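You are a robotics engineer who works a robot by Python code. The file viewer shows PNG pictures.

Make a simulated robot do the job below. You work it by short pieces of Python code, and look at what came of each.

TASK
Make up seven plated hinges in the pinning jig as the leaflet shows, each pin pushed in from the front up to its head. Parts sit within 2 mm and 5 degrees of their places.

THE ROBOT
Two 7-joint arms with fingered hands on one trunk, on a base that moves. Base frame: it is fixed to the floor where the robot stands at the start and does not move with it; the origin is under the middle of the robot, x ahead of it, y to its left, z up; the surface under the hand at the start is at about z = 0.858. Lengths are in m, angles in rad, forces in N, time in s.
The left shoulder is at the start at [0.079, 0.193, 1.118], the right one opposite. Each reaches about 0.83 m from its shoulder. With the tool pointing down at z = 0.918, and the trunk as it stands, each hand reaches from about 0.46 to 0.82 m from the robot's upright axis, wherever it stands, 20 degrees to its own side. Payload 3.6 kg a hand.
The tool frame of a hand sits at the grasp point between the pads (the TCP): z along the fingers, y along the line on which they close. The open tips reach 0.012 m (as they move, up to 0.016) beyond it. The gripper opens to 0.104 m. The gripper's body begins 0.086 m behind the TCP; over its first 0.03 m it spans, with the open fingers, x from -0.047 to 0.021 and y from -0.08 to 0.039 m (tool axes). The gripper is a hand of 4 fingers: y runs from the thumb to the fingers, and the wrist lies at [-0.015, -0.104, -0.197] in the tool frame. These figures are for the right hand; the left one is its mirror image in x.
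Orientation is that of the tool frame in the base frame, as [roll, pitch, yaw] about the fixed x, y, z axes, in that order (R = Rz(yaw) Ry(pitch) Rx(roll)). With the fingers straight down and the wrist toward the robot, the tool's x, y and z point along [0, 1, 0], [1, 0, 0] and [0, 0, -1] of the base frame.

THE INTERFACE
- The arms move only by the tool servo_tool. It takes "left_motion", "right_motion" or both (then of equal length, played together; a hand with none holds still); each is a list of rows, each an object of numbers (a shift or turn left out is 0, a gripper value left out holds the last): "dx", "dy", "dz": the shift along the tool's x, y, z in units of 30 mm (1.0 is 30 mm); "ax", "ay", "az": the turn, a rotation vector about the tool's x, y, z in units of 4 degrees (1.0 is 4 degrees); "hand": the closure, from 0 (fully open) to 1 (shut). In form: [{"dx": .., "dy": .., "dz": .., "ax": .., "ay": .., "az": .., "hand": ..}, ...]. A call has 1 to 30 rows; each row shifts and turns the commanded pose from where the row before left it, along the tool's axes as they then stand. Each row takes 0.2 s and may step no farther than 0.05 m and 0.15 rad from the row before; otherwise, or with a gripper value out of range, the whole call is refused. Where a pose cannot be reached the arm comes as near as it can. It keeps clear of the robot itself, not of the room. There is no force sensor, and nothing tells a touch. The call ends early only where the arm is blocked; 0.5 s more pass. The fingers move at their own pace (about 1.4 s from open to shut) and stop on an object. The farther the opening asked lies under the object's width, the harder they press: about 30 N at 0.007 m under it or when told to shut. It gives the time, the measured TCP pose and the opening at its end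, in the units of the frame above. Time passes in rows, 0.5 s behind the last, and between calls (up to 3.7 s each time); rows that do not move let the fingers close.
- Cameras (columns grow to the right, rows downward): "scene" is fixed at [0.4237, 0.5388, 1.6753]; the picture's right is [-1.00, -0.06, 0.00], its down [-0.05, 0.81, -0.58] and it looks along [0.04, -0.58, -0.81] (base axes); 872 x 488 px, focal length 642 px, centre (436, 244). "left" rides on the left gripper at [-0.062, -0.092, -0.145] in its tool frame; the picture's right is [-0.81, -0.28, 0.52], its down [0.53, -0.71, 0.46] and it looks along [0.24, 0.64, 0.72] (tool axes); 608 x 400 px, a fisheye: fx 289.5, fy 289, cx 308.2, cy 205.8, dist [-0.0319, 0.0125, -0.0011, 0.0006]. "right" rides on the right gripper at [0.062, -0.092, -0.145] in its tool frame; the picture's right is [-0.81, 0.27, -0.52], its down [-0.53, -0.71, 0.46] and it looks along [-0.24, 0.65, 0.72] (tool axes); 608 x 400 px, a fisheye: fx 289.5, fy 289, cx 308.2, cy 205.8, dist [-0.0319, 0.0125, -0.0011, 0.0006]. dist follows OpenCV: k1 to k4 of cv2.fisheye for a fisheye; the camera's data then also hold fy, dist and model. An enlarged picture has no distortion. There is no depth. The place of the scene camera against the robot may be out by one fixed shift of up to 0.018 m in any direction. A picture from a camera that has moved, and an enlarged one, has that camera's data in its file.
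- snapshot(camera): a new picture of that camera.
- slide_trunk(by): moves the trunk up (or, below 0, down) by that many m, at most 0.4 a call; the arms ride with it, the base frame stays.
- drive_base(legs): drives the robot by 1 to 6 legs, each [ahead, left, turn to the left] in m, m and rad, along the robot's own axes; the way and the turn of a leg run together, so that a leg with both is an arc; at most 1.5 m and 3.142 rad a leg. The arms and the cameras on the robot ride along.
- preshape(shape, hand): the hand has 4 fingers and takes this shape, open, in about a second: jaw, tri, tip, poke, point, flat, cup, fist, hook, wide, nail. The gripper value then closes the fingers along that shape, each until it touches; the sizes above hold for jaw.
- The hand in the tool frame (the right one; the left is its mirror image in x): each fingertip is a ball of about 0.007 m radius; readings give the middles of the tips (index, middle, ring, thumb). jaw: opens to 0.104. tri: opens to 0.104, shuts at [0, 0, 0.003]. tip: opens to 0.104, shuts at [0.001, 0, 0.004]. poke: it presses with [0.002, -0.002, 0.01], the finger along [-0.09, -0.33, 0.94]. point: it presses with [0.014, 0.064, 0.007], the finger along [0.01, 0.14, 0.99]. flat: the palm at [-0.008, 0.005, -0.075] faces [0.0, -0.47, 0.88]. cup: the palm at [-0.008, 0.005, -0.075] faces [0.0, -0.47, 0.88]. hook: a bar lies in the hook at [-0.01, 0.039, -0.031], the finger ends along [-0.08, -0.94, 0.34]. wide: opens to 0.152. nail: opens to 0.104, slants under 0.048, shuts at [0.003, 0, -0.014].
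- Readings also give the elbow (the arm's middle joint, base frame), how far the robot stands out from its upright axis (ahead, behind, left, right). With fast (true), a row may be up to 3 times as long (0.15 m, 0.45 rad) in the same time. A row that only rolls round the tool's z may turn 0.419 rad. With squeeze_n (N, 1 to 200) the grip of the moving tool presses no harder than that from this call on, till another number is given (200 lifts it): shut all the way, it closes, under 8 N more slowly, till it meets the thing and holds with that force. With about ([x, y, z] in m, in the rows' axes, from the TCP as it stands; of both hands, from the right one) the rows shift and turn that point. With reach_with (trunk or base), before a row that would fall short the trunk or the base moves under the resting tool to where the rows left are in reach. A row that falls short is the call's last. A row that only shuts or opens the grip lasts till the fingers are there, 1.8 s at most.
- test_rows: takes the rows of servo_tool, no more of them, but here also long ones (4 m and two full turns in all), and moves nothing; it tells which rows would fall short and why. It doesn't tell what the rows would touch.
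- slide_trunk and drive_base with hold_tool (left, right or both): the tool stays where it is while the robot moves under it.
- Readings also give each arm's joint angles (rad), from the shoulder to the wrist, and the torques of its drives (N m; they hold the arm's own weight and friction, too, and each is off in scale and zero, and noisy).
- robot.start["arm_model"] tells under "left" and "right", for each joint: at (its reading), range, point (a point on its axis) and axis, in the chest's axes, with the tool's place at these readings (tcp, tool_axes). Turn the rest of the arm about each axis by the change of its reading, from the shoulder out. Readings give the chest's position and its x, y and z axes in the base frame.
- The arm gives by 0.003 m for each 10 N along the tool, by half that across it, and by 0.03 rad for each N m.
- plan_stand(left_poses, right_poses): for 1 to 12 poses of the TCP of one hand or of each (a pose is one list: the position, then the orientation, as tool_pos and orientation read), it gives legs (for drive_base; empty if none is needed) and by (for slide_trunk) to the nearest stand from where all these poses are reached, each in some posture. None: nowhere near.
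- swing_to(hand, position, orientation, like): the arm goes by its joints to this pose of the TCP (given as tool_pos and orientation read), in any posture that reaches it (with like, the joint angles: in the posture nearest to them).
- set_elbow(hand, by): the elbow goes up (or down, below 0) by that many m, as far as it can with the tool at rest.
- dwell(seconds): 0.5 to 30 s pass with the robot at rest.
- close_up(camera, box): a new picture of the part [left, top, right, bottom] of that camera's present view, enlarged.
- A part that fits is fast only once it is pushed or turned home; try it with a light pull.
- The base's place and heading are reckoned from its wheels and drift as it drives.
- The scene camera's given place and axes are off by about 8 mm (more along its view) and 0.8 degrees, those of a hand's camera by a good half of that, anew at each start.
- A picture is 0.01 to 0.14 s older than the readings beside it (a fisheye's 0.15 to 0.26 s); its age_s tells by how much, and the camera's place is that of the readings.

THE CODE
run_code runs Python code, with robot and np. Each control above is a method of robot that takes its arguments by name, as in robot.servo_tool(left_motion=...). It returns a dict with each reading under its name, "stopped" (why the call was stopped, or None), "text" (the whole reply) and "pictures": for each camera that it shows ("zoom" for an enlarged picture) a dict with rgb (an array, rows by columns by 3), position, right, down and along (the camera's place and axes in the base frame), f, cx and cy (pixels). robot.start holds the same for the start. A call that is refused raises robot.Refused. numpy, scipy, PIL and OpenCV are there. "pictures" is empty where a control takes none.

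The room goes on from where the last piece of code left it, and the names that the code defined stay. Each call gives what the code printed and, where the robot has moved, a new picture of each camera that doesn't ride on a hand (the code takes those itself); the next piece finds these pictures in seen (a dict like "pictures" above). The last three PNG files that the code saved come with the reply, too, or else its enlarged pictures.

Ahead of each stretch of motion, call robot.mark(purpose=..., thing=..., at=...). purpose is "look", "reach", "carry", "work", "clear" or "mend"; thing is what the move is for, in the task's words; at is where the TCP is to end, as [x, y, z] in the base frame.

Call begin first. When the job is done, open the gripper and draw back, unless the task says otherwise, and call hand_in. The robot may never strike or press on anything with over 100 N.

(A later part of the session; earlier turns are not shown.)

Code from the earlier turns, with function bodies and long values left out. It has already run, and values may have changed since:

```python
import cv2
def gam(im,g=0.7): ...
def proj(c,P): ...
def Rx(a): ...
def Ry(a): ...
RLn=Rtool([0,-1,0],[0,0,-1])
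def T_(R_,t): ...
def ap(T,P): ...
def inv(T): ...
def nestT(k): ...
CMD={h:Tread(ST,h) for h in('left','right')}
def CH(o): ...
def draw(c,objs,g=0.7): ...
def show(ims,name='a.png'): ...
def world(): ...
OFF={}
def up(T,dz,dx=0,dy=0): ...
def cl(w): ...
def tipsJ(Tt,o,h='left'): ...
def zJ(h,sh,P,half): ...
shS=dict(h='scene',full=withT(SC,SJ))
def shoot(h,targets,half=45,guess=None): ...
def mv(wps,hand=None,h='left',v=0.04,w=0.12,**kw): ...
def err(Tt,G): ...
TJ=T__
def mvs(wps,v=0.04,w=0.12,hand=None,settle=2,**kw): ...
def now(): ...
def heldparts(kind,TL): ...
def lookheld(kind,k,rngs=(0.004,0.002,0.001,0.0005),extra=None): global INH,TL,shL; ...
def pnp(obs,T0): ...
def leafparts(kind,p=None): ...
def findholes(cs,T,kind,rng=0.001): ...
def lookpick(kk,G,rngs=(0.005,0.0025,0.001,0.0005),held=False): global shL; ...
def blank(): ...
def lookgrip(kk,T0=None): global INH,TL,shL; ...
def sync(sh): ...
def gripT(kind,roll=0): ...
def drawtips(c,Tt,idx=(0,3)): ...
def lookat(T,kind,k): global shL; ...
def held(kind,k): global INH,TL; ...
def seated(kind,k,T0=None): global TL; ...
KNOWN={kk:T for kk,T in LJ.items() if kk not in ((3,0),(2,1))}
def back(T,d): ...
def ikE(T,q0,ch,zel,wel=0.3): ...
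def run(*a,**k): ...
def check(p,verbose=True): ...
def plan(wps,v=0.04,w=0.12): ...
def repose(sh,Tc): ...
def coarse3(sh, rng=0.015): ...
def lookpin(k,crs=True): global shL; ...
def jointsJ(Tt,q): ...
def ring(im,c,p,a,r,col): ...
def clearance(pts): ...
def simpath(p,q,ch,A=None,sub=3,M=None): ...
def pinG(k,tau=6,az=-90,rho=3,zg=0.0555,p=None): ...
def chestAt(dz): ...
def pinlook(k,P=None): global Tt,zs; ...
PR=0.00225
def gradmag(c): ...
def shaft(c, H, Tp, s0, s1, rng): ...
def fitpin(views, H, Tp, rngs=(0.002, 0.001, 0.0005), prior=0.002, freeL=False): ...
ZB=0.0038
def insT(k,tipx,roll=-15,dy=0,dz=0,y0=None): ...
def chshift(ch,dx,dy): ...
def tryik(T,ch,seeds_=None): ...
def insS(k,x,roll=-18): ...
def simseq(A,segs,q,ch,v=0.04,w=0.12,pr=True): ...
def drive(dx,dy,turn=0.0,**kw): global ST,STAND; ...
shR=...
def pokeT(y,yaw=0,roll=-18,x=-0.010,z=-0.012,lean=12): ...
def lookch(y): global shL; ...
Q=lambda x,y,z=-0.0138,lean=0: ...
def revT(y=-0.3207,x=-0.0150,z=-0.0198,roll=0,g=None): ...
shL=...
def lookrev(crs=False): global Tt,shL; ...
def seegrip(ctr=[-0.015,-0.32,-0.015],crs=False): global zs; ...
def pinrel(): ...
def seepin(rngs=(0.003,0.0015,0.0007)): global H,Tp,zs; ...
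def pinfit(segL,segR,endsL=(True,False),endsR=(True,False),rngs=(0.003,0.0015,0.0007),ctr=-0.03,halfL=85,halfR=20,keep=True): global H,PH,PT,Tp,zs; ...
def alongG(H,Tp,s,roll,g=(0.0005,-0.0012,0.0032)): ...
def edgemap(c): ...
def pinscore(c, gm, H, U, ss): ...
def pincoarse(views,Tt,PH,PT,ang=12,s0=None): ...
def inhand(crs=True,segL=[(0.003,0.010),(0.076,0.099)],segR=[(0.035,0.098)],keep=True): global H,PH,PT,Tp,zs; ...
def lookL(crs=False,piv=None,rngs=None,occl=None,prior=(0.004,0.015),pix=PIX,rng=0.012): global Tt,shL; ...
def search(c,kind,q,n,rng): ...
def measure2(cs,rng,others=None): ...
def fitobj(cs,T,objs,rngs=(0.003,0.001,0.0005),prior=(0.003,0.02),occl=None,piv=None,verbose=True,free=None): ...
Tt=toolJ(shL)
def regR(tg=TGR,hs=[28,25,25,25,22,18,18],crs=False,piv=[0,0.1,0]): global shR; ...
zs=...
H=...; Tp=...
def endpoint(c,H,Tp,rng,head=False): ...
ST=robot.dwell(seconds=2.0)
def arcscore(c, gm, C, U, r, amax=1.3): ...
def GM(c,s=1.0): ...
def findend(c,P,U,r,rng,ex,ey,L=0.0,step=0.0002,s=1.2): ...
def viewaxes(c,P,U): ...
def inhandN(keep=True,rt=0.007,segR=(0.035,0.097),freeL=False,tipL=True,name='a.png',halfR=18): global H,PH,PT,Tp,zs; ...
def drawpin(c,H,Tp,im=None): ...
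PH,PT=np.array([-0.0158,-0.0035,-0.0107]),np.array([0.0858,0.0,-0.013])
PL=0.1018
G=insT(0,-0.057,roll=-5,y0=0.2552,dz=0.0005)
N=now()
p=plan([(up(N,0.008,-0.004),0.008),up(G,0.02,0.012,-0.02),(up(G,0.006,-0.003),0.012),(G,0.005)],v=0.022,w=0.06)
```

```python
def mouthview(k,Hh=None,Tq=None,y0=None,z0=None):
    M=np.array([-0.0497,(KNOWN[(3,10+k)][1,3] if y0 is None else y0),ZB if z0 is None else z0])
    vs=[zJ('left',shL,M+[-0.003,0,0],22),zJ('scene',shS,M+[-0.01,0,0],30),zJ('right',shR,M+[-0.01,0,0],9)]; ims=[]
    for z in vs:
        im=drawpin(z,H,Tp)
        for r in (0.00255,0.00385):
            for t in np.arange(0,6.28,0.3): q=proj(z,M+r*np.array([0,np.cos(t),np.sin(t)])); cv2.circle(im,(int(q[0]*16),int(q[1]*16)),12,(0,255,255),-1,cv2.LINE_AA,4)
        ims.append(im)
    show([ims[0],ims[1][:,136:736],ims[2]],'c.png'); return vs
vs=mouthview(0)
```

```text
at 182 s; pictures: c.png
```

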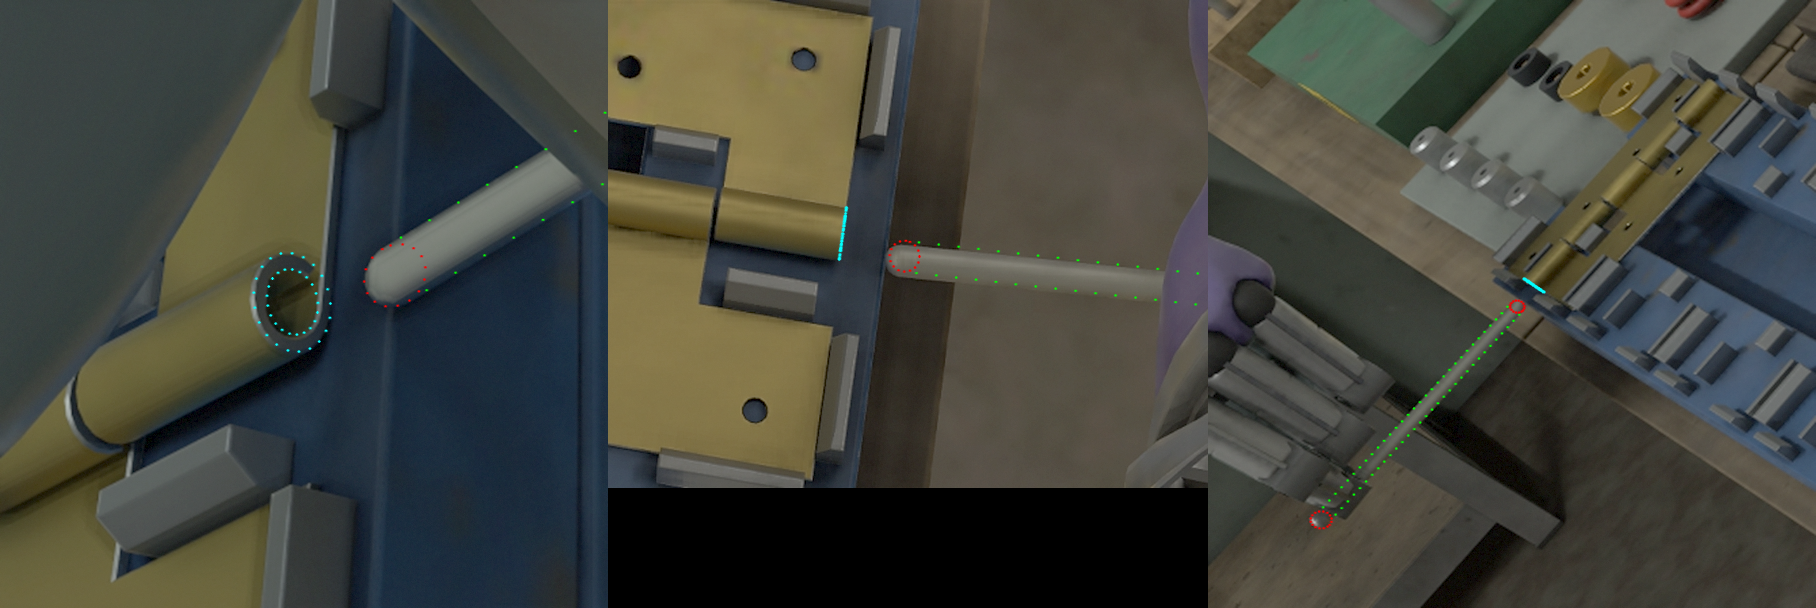

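```python
def refine3(segS=(0.066,0.1),segR=(0.035,0.097),tip=True,segL=None):
    global H,Tp,PH,PT
    z=zJ('scene',shS,Tp-(Tp-H)*0.15,41)
    V=[(zs[0],[(0.0035,0.0085)],True,False),(zs[2],[segR],False,False),(z,[segS],False,tip)]+([(zs[1],[(PL-0.011,PL-0.001)],False,True)] if tip else [])
    H,Tp=fitpin(V,H,Tp,(0.001,0.0005),prior=0.002,freeL=tip); PH,PT=pinrel(); print('  pin J head',np.round(H*1000,2),'tip',np.round(Tp*1000,2))
refine3()
G=insT(0,-0.0522,roll=-5,y0=0.2552)
mvs([up(G,0.0003,-0.003),G],v=0.004,w=0.04); lookL(piv=[-0.05,0.255,0],prior=(0.003,0.006)); inhandN(freeL=True); refine3(); vs=mouthview(0)
```

```text
pin fit n=24 ends=3 med=0.033 len=100.94 dH [ 1.02 -0.08  0.04] dT [ 0.68  0.66 -0.24]
  t=181.9 pin in tool: head [-13.94  -3.65  -8.36] tip [ 86.85  -8.03 -11.63] @idx [-3.88 -8.54] @mid [-4.64 -9.1 ] tips [[-4.6, 3.7, -13.4], [8.5, -2.7, -56.9], [-3.5, -9.5, -13.3]]
  pin J head [-157.19  251.47    4.33] tip [-56.45 257.45   2.3 ]
left t=183.2 J [-144.4178  254.0467   -7.5963] err mm [ 1.94 -1.29 -0.45] deg [-0.2  -0.01 -0.02] w 0.0002 stopped None
  fit n=348 holes=4 med=0.088mm d [-0.23  0.39  0.25] [ 0.06  0.01 -0.56] sd [0.5  0.24 0.41]
  ends 1.67 3.23 shaft 2.81 len 101.60
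  pin fit n=18 ends=2 med=0.038 len=101.01 dH [ 0.2  -0.25 -0.53] dT [-0.39  0.4   0.5 ]
  t=183.2 pin in tool: head [-15.25  -4.58  -9.3 ] tip [ 85.67  -7.63 -12.16] @idx [-4.79 -9.5 ] @mid [-5.31 -9.99] tips [[-4.6, 3.7, -13.4], [8.5, -2.7, -56.9], [-3.5, -9.5, -13.3]]
  pin J head [-154.15  254.87    4.44] tip [-53.14 254.49   4.15]
  pin fit n=26 ends=3 med=0.038 len=100.59 dH [ 1.01 -0.07 -0.16] dT [0.59 0.11 0.07]
  t=183.2 pin in tool: head [-14.24  -4.56  -9.17] tip [ 86.26  -7.76 -12.26] @idx [-4.74 -9.35] @mid [-5.29 -9.88] tips [[-4.6, 3.7, -13.4], [8.5, -2.7, -56.9], [-3.5, -9.5, -13.3]]
  pin J head [-153.14  254.79    4.28] tip [-52.55 254.6    4.22]
at 183 s; pictures: scene, a.png, c.png
```

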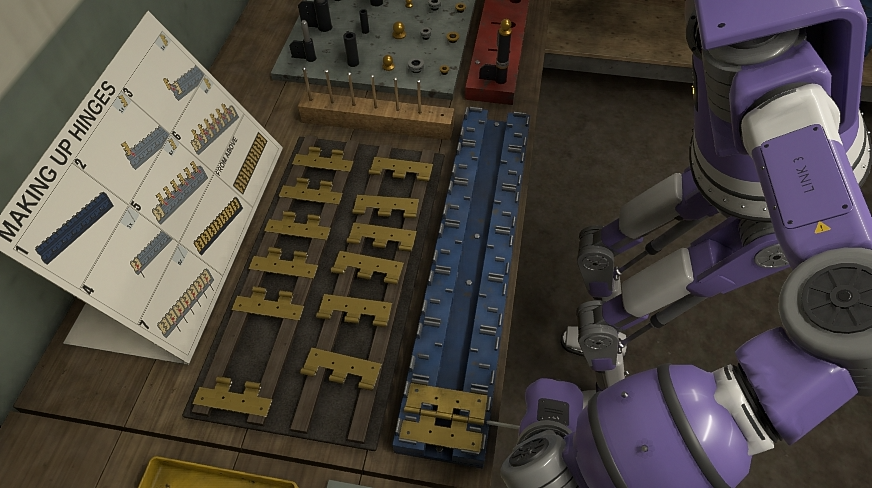

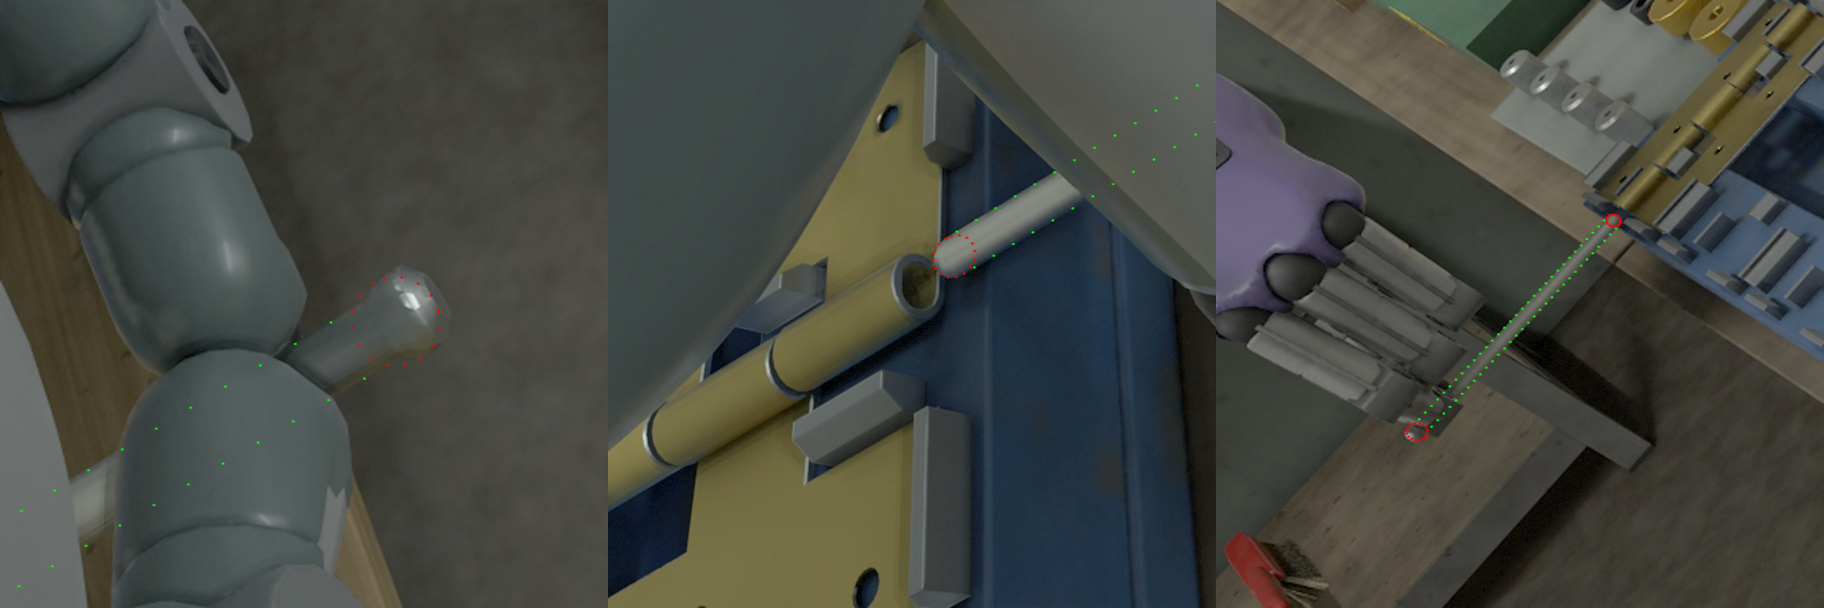

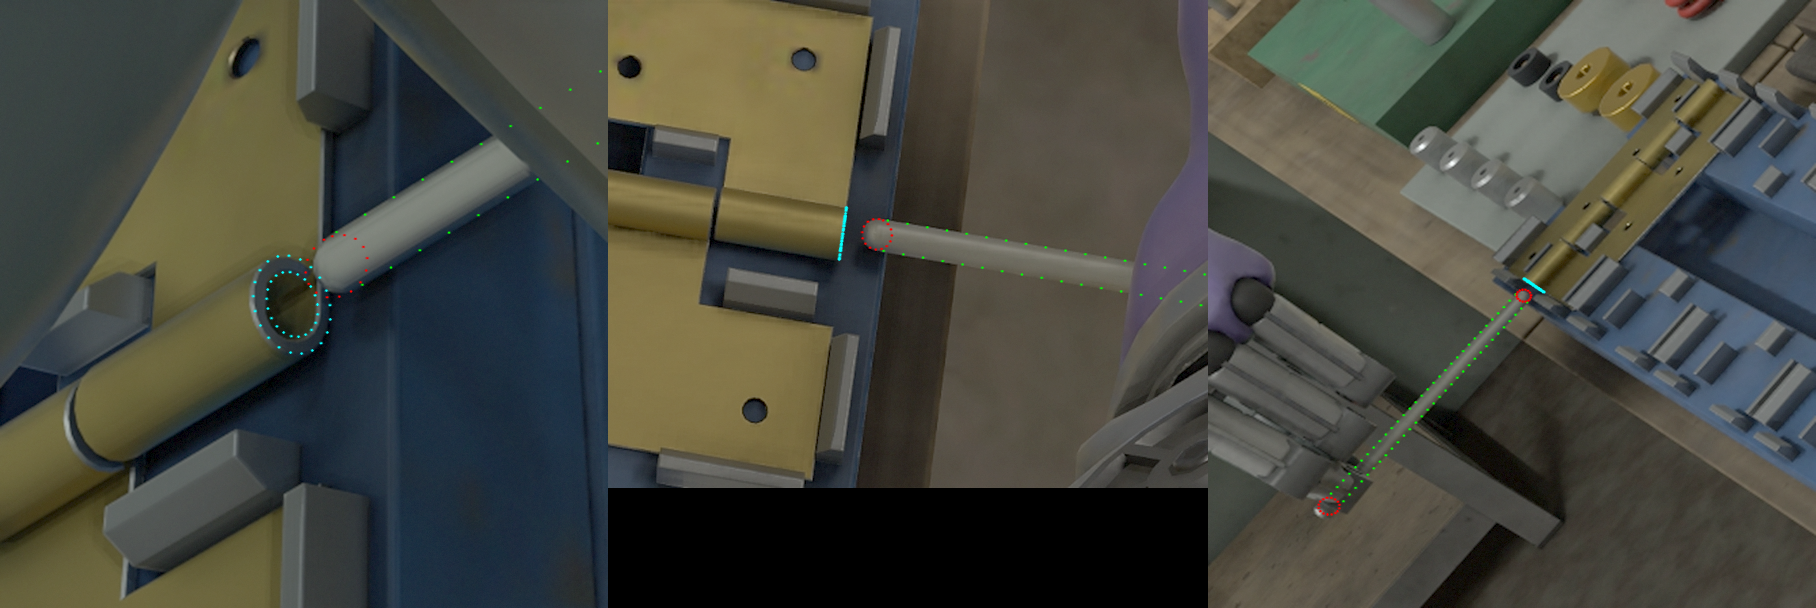

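```python
robot.mark(purpose='work',thing='pin',at=ap(OFF['left'],insT(0,0.022,roll=-5,y0=0.2552)[:3,3]).tolist())
I=lambda x: insT(0,x,roll=-5,y0=0.2552)
mvs([I(-0.0515),I(-0.039)],v=0.003); lookL(piv=[-0.05,0.255,0],prior=(0.003,0.005))
def insview(k):
    global H,Tp,zs
    H,Tp=ap(Tt,PH),ap(Tt,PT); y=KNOWN[(3,10+k)][1,3]; sM=-0.051-H[0]
    zs=[zJ('left',shL,ap(Tt,[-0.010,0,-0.011]),35),zJ('left',shL,[-0.035,y,0.004],50),zJ('right',shR,[-0.07,y,0.004],18),zJ('scene',shS,[-0.04,y,0.004],41)]
    if sM>0.05:
        H,Tp=fitpin([(zs[0],[(0.0035,0.0085)],True,False),(zs[2],[(0.03,sM-0.002)],False,False),(zs[3],[(max(0.06,sM-0.03),sM)],False,False)],H,Tp,(0.002,0.001,0.0005),prior=0.002); pinrel()
    print('  pin J head',np.round(H*1000,2),'tip',np.round(Tp*1000,2),'tool',np.round(Tt[:3,3]*1000,1))
    ims=[drawpin(z,H,Tp) for z in zs]; show([ims[1],ims[3][:,136:736],ims[2]])
insview(0)
```

```text
left t=185.1 J [-132.0091  255.534    -9.2157] err mm [ 0.91 -0.17 -1.52] deg [-0.27  0.03 -0.13] w 0.0002 stopped None
  fit n=321 holes=4 med=0.086mm d [-0.2  -1.02  1.68] [0.11 0.06 0.07] sd [0.53 0.28 0.48]
  pin fit n=22 ends=1 med=0.034 len=101.80 dH [0.44 0.25 0.44] dT [1.63 0.04 2.2 ]
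  t=185.1 pin in tool: head [-13.81  -4.78  -9.64] tip [ 87.83  -7.66 -14.5 ] @idx [-4.93 -9.89] @mid [ -5.42 -10.72] tips [[-3.1, 5.0, -13.3], [8.5, -2.7, -56.9], [-3.5, -9.5, -13.3]]
  pin J head [-138.95  256.57    2.47] tip [-37.17 256.25   4.33] tool [-125.6  250.5   -7.1]
at 185 s; pictures: scene, a.png
```

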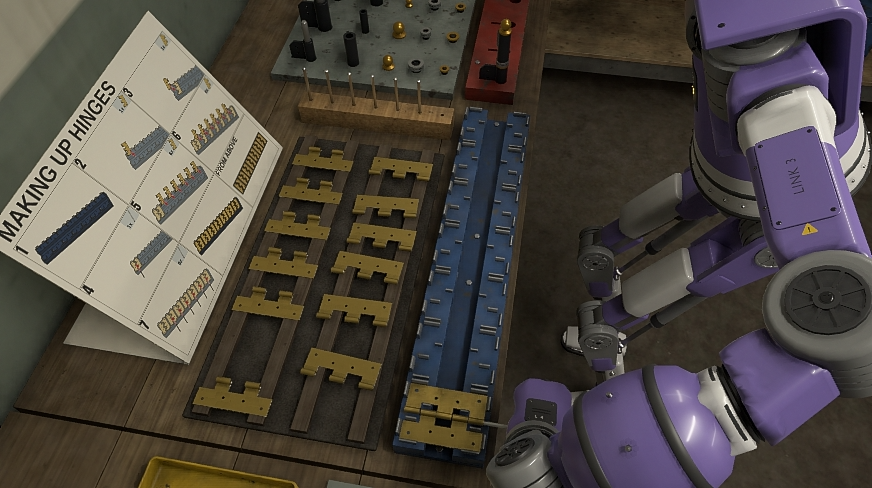

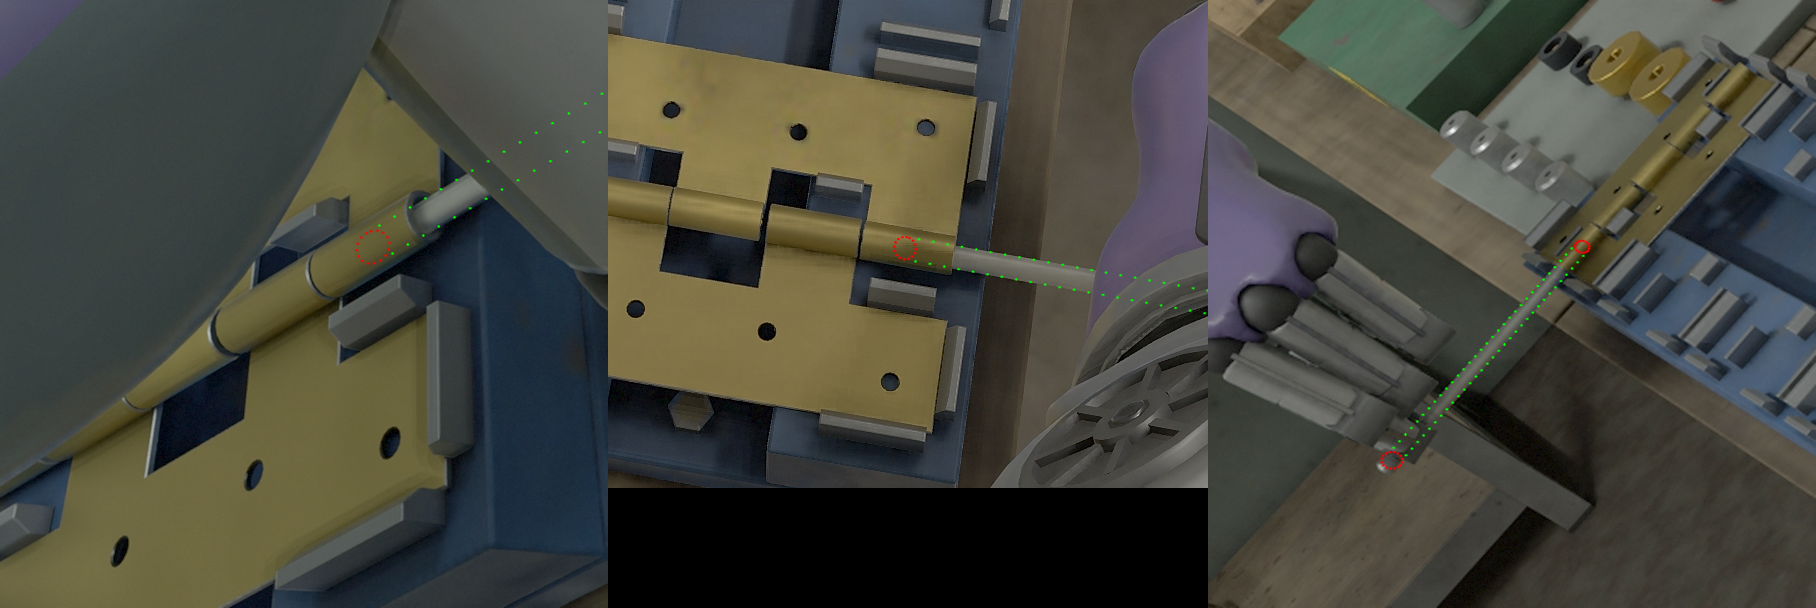

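```python
mvs([I(-0.036),I(-0.008)],v=0.006); lookL(piv=[-0.05,0.255,0],prior=(0.003,0.005)); insview(0)
```

```text
left t=187.0 J [-102.5823  253.7123   -7.7716] err mm [-0.56 -0.84 -1.56] deg [ 0.08 -0.03 -0.21] w 0.0002 stopped None
  fit n=346 holes=4 med=0.087mm d [ 3.34  0.03 -1.3 ] [-1.13 -0.13  0.07] sd [0.37 0.21 0.39]
  pin fit n=6 ends=1 med=0.045 len=101.80 dH [0.31 0.21 0.47] dT [ 1.48 -0.61 -2.17]
  t=187.0 pin in tool: head [-13.95  -4.74  -9.66] tip [ 87.82  -7.35 -10.1 ] @idx [-4.88 -9.68] @mid [-5.33 -9.76] tips [[-6.1, 4.6, -12.9], [8.5, -2.7, -56.9], [-3.5, -9.5, -13.3]]
  pin J head [-111.61  255.35    5.71] tip [ -9.85 254.41   2.84] tool [-98.2 249.5  -4. ]
at 187 s; pictures: scene, a.png
```

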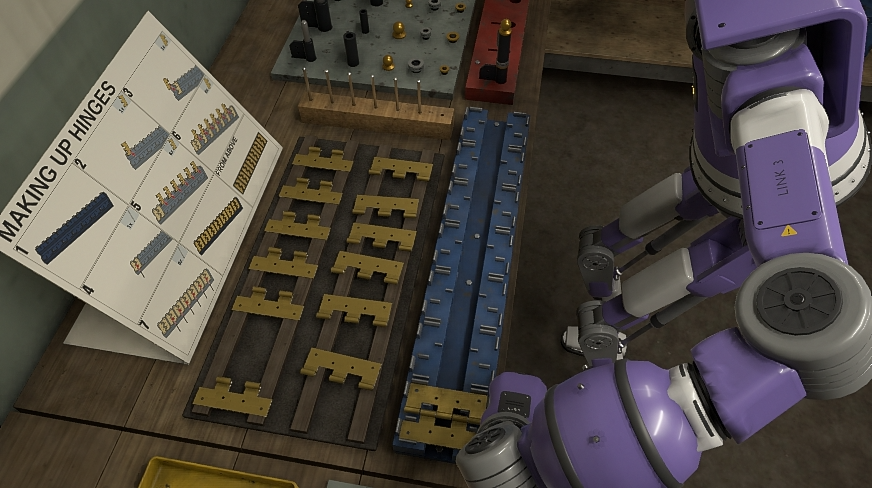

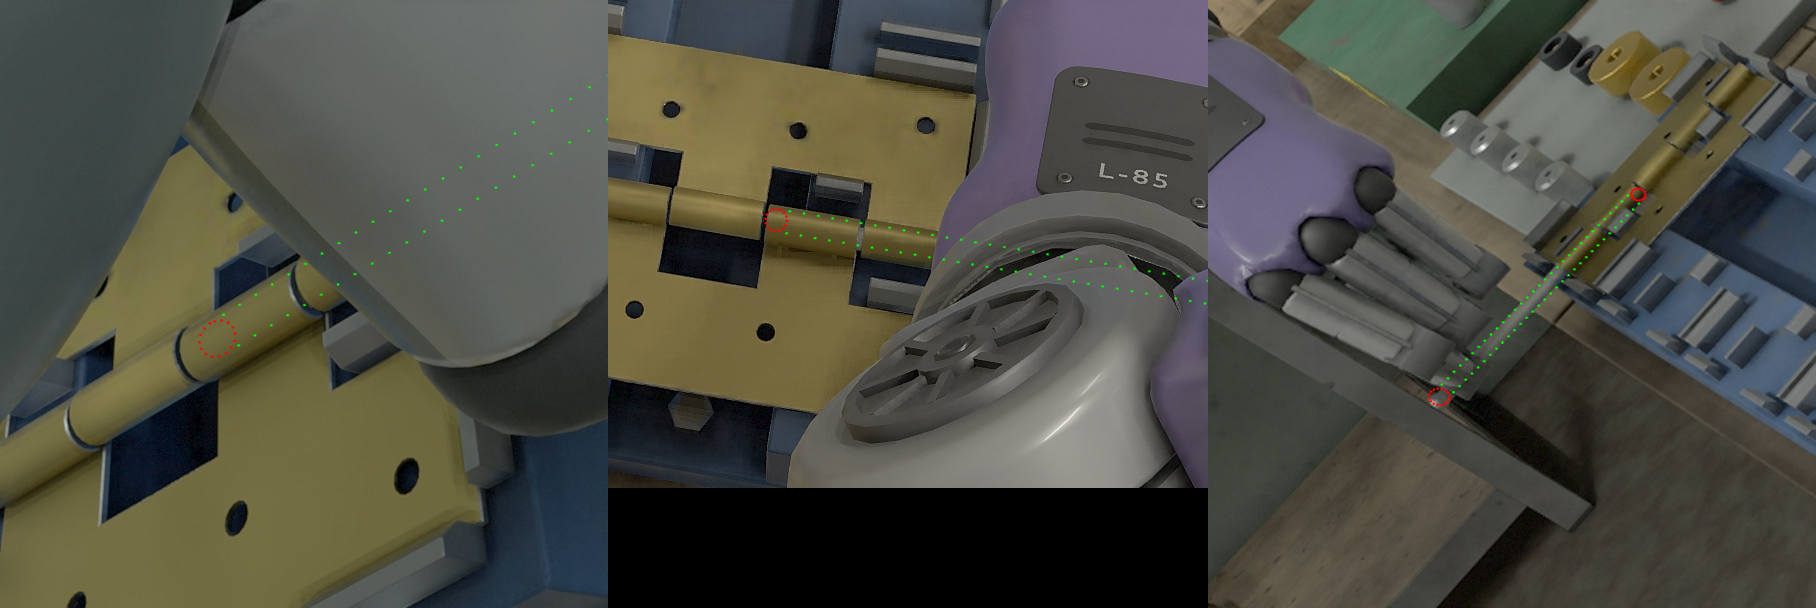

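```python
N=now(); mvs([up(N,-0.0005,0.004),up(N,-0.0008,0.029)],v=0.006); lookL(piv=[-0.05,0.255,0],prior=(0.003,0.003)); insview(0)
```

```text
left t=188.9 J [-72.4872 256.4028  -6.7205] err mm [0.82 1.53 0.45] deg [ 0.08 -0.03 -0.21] w 0.0002 stopped None
  fit n=304 holes=2 med=0.057mm d [-0.81 -1.6  -1.58] [ 0.08 -0.09  0.01] sd [0.36 0.23 0.55]
  pin J head [-82.1  256.76   6.08] tip [ 18.49 256.61   5.68] tool [-68.4 251.1  -3.2]
at 189 s; pictures: scene, a.png
```

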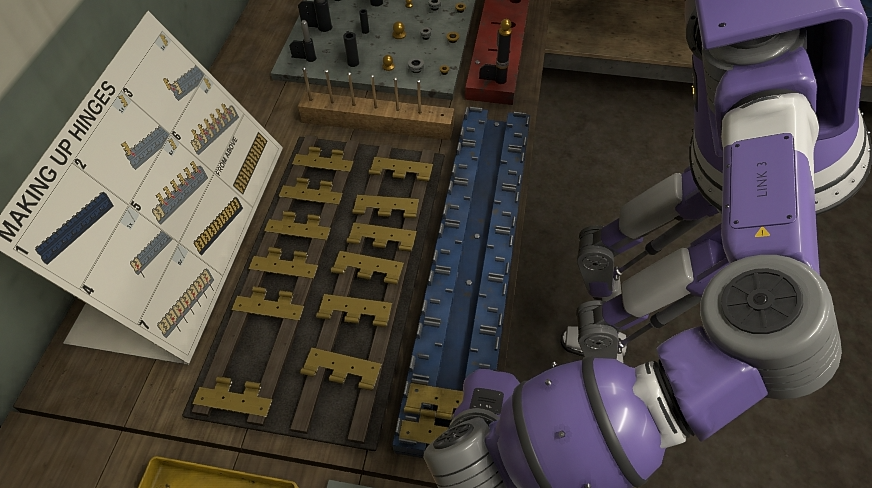

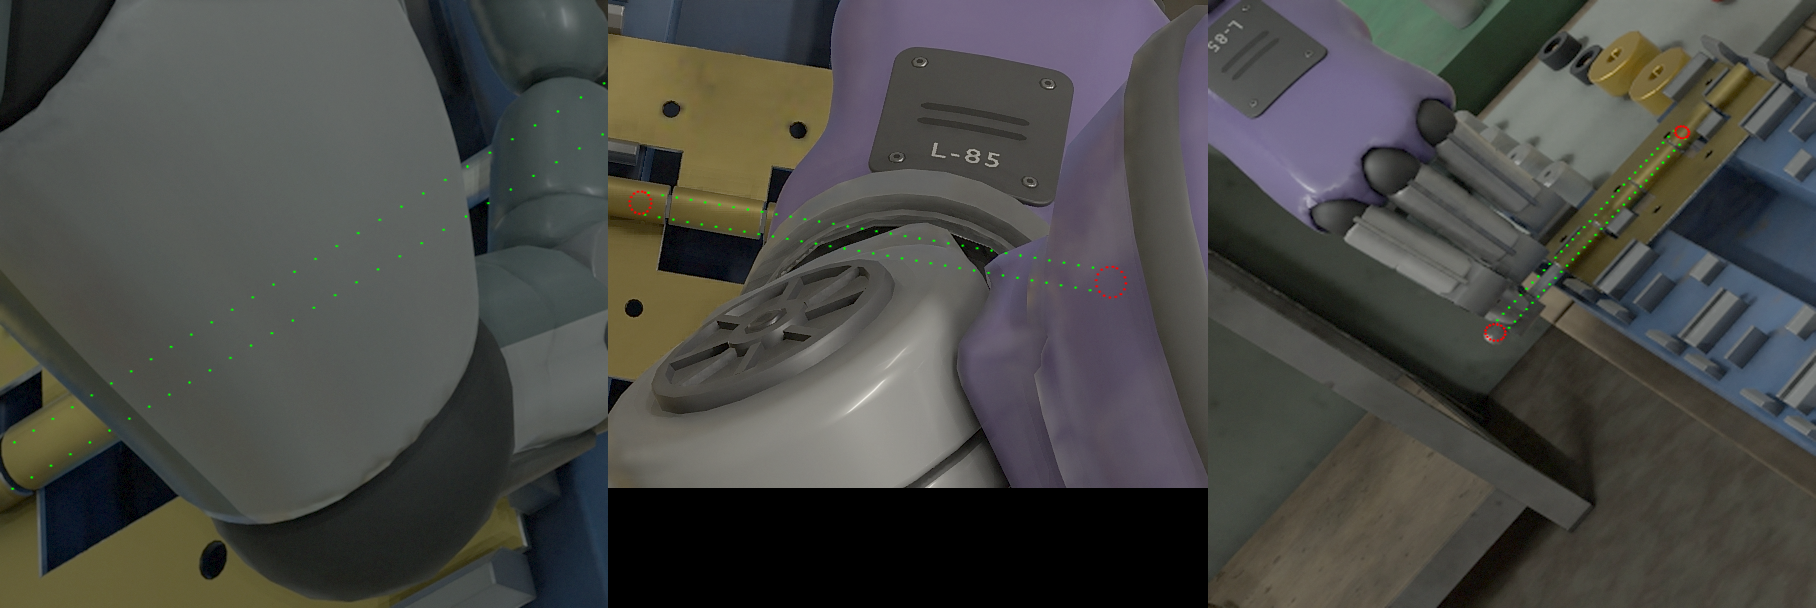

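```python
IDX=np.array([-0.003,0.0132,-0.014])
def pushT(k,x,lean=-12,roll=0,dy=0.0015,z=0.0085):
    R_=Ry(np.radians(lean))@Rx(np.radians(roll))@RLn; return T_(R_,np.array([x,KNOWN[(3,10+k)][1,3]+dy,z])-R_@IDX)
N=now()
run(pl=plan([up(N,-0.0012,0,-0.001)],v=0.002)+[OFF['left']@up(N,-0.0012,0,-0.001)]*3,hl=[cl(0.012)]+[None]*6)
N=now(); mvs([up(N,0.002,-0.027),(pushT(0,-0.098),0.008)],v=0.01,w=0.07); lookL(piv=[-0.05,0.255,0],prior=(0.003,0.005))
def headview(k):
    global zs
    y=KNOWN[(3,10+k)][1,3]; print('  index',np.round(tipsJ(Tt,ST)[0]*1000,1),ST['left_fingertips'][0])
    zs=[zJ('left',shL,[-0.065,y,0.004],50),zJ('right',shR,[-0.06,y,0.004],14)]
    Hc,s=findend(zs[1],np.array([HX,y,ZB]),np.array([-1.,0,0]),0.00305,0.004,np.array([1.,0,0]),np.array([0,0,0.25]),step=0.0002,s=0.8); print('  head (right cam)',np.round(Hc*1000,1),round(float(s),2))
    show([drawpin(z,np.array([HX,y,ZB]),np.array([HX+PL,y,ZB]),drawtips(z,Tt,(0,))) for z in zs])
HX=-0.083; headview(0)
```

```text
left t=190.9 J [-73.6719 253.6473  -9.0234] err mm [-0.56 -0.07 -0.66] deg [ 0.08 -0.03 -0.21] w 0.0119 stopped None
left t=193.1 J [-94.9773 273.4602 -10.2489] err mm [ 2.06 -0.25 -1.78] deg [-0.07 -0.02 -0.23] w 0.0119 stopped None
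  fit n=323 holes=6 med=0.056mm d [-0.11  0.87  0.23] [-0.12 -0.11  0.09] sd [0.55 0.22 0.34]
  index [-97.7 256.2   7.7] [-0.003, 0.0129, -0.0133]
  head (right cam) [-82.  255.2   4. ] 2.2
at 193 s; pictures: scene, a.png
```

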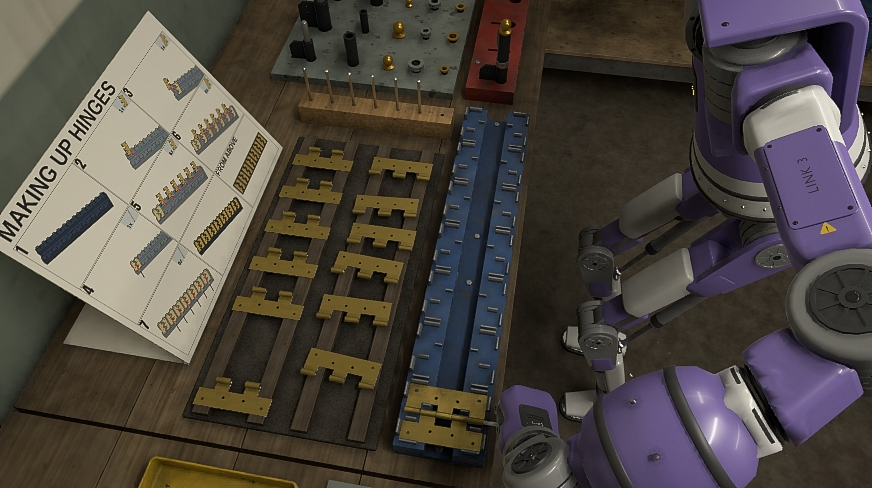

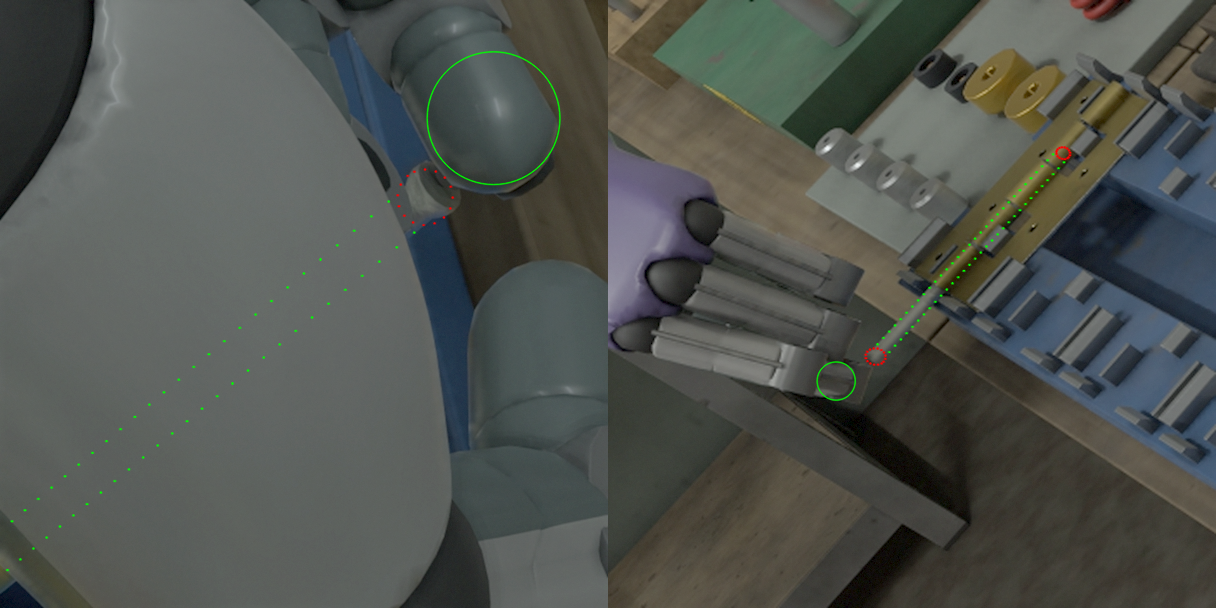

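```python
robot.mark(purpose='work',thing='pin',at=ap(OFF['left'],pushT(0,-0.0587)[:3,3]).tolist())
mvs([pushT(0,-0.09),(pushT(0,-0.066),0.008),(pushT(0,-0.0587),0.004)],v=0.008); lookL(piv=[-0.05,0.255,0],prior=(0.003,0.004)); HX=-0.0514; headview(0)
```

```text
left t=195.2 J [-58.4511 274.6012  -8.2121] err mm [-0.57  0.11  0.21] deg [ 0.07  0.19 -0.32] w 0.0119 stopped None
  fit n=304 holes=5 med=0.048mm d [ 2.   -0.92  1.51] [-0.08  0.    0.02] sd [0.53 0.28 0.43]
  index [-60.6 257.9   6.3] [-0.003, 0.0129, -0.0133]
  head (right cam) [-49.4 255.2   4.8] 1.2
at 195 s; pictures: scene, a.png
```

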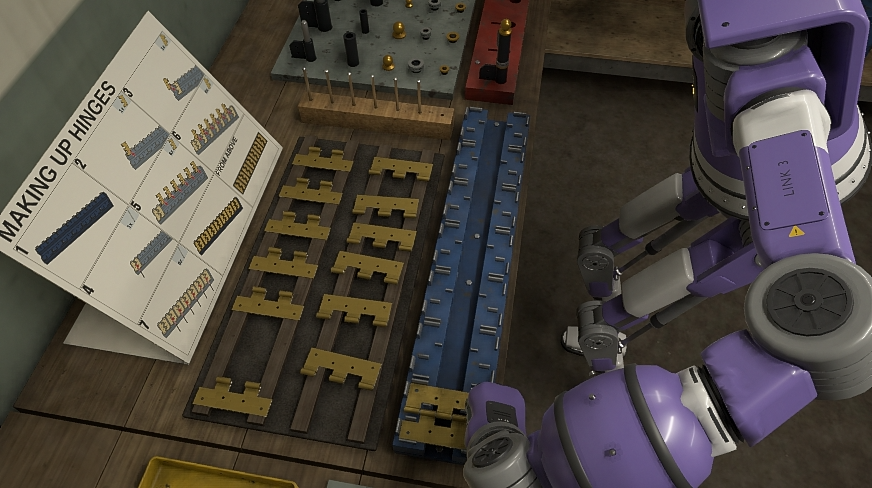

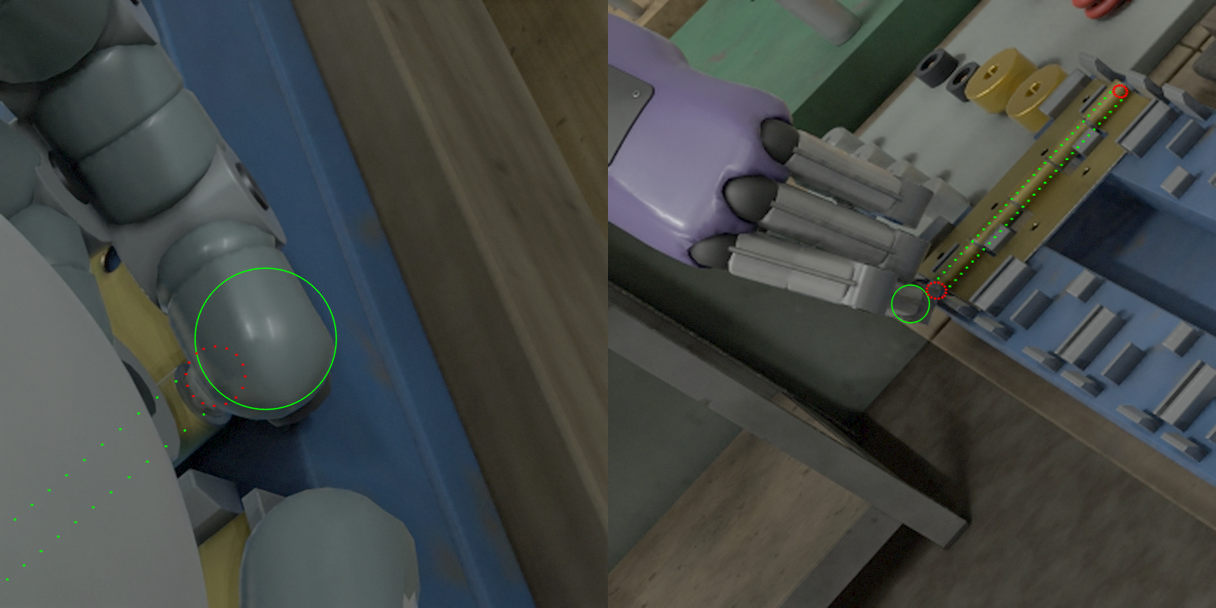

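```python
z0=zJ('left',shL,[-0.052,0.2552,0.004],20)
mvs([up(now(),0.0008,0.0024)],v=0.002); lookL(piv=[-0.05,0.255,0],prior=(0.002,0.003)); print(np.round(tipsJ(Tt,ST)[0]*1000,1),ST['left_fingertips'][0])
z1=zJ('left',shL,[-0.052,0.2552,0.004],20); show([gam(z0['rgb'],0.55),gam(z1['rgb'],0.55)])
```

```text
left t=196.7 J [-57.08   275.7717  -7.9124] err mm [-1.45  1.37 -0.29] deg [ 0.06  0.08 -0.21] w 0.0137 stopped None
  fit n=300 holes=5 med=0.048mm d [ 1.24 -0.61  0.04] [-0.06 -0.01 -0.13] sd [0.49 0.28 0.46]
[-59.7 258.9   7.4] [-0.0032, 0.0125, -0.0137]
at 197 s; pictures: scene, a.png
```

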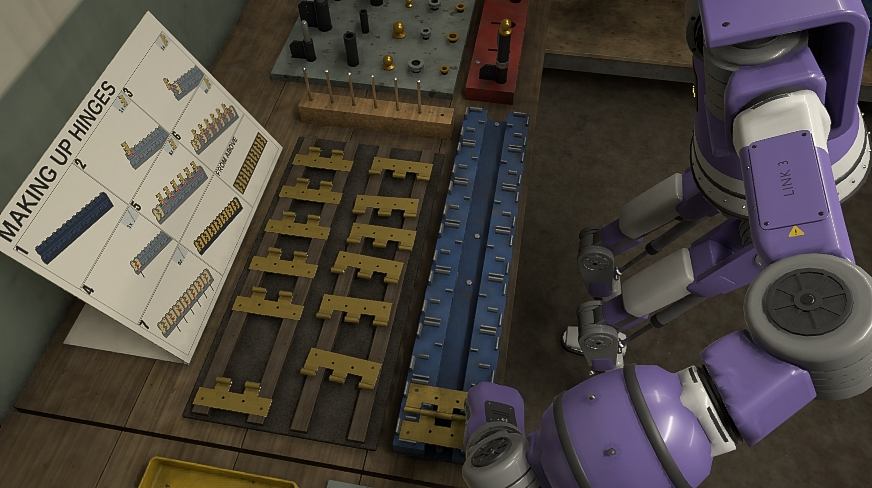

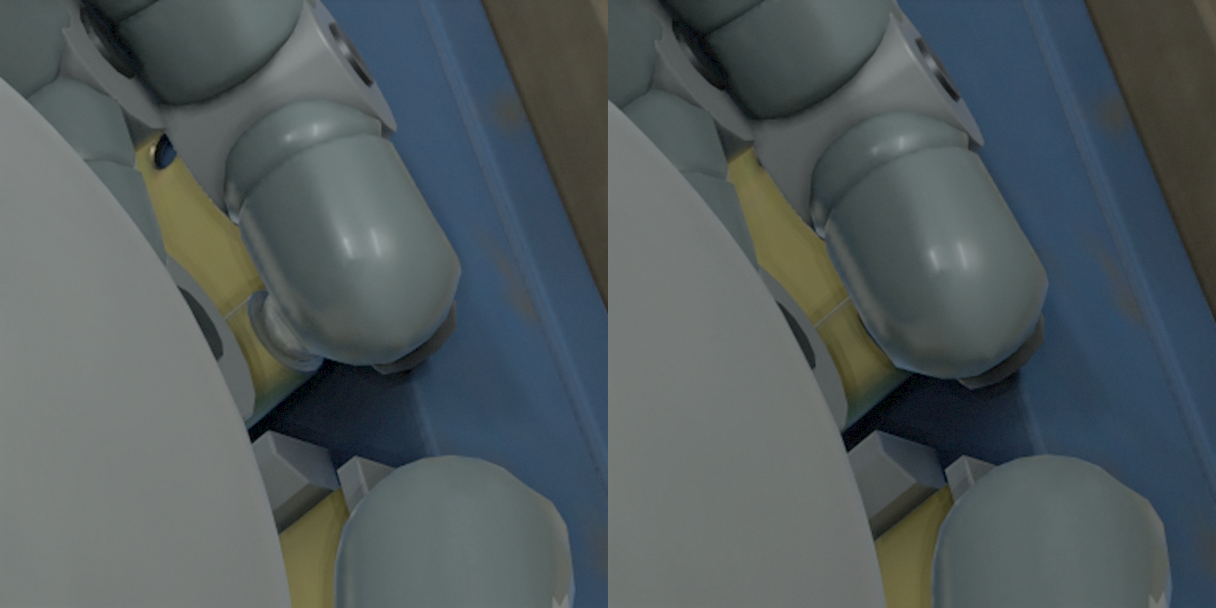

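```python
robot.mark(purpose='clear',thing='pin',at=ap(OFF['left'],up(now(),0.05,-0.02,-0.05)[:3,3]).tolist())
N=now(); mvs([(up(N,0.003,-0.012),0.008),up(N,0.055,-0.015,-0.06)],v=0.03,settle=1)
zs=[zJ('scene',shS,[0.0,0.2552,0.004],45),zJ('right',shR,[-0.03,0.2552,0.004],12)]; show([gam(z['rgb'],0.6) for z in zs])
qn=np.array(ST['left_joint angles']); ch=CH(ST); T0=inv(TJ)@CMD['left']
def g3(T): return T@gripT(3)
segs=[]
for j in (6,5,4,3,2,1):
    segs+=[('pick%d'%j,[up(g3(KNOWN[(3,j)]),0.05),g3(KNOWN[(3,j)])]),('nest%d'%j,[up(g3(KNOWN[(3,j)]),0.05),up(g3(nestT(j)),0.04),g3(nestT(j))])]
r=simseq(T0,segs,qn,ch)
```

```text
left t=198.3 J [-69.045  215.711   48.4988] err mm [1.09 0.77 0.75] deg [ 0.22  0.   -0.34] w 0.0133 stopped None
   pick6    err 0.0001 clr 0.123 marg 0.56 [ 1.63  0.71 -1.56  1.52 -1.28  0.93  2.14] elb [-0.05  0.13  0.25]
   nest6    err 0.0002 clr 0.135 marg 0.02 [ 2.37  0.2  -2.55  2.08 -0.43 -0.06  2.02] elb [0.   0.   0.43]
   pick5    err 0.0002 clr 0.123 marg 0.02 [ 2.1   0.74 -2.3   1.48 -0.55  0.67  1.65] elb [-0.05  0.15  0.34]
   nest5    err 0.0002 clr 0.136 marg 0.02 [ 2.33  0.58 -2.55  2.15 -1.24  0.14  2.55] elb [-0.03  0.11  0.4 ]
   pick4    err 0.0001 clr 0.123 marg 0.09 [ 1.96  0.89 -2.07  1.39 -0.72  0.9   1.58] elb [-0.08  0.18  0.31]
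   nest4    err 0.0002 clr 0.135 marg 0.22 [ 2.19  1.02 -2.35  2.13 -1.2   0.49  2.2 ] elb [-0.12  0.2   0.35]
   pick3    err 0.0002 clr 0.123 marg 0.24 [ 1.93  0.89 -2.05  1.19 -0.66  1.08  1.38] elb [-0.08  0.18  0.31]
   nest3    err 0.0001 clr 0.137 marg 0.31 [ 2.15  1.27 -2.26  2.03 -1.06  0.74  1.87] elb [-0.19  0.24  0.33]
   pick2    err 0.0001 clr 0.123 marg 0.32 [ 1.89  0.92 -2.06  0.97 -0.58  1.21  1.25] elb [-0.09  0.18  0.3 ]
   nest2    err 0.0001 clr 0.137 marg 0.34 [ 2.15  1.41 -2.23  1.85 -0.94  0.95  1.58] elb [-0.23  0.25  0.33]
   pick1    err 0.0093 clr 0.124 marg 0.12 [ 1.81  0.73 -2.45  0.35 -0.13  1.57  0.82] elb [-0.06  0.15  0.27]
   nest1    err 0.0047 clr 0.137 marg 0.02 [ 2.42  1.42 -2.55  1.59 -0.77  1.1   1.29] elb [-0.23  0.25  0.34]
at 198 s; pictures: scene, a.png
```

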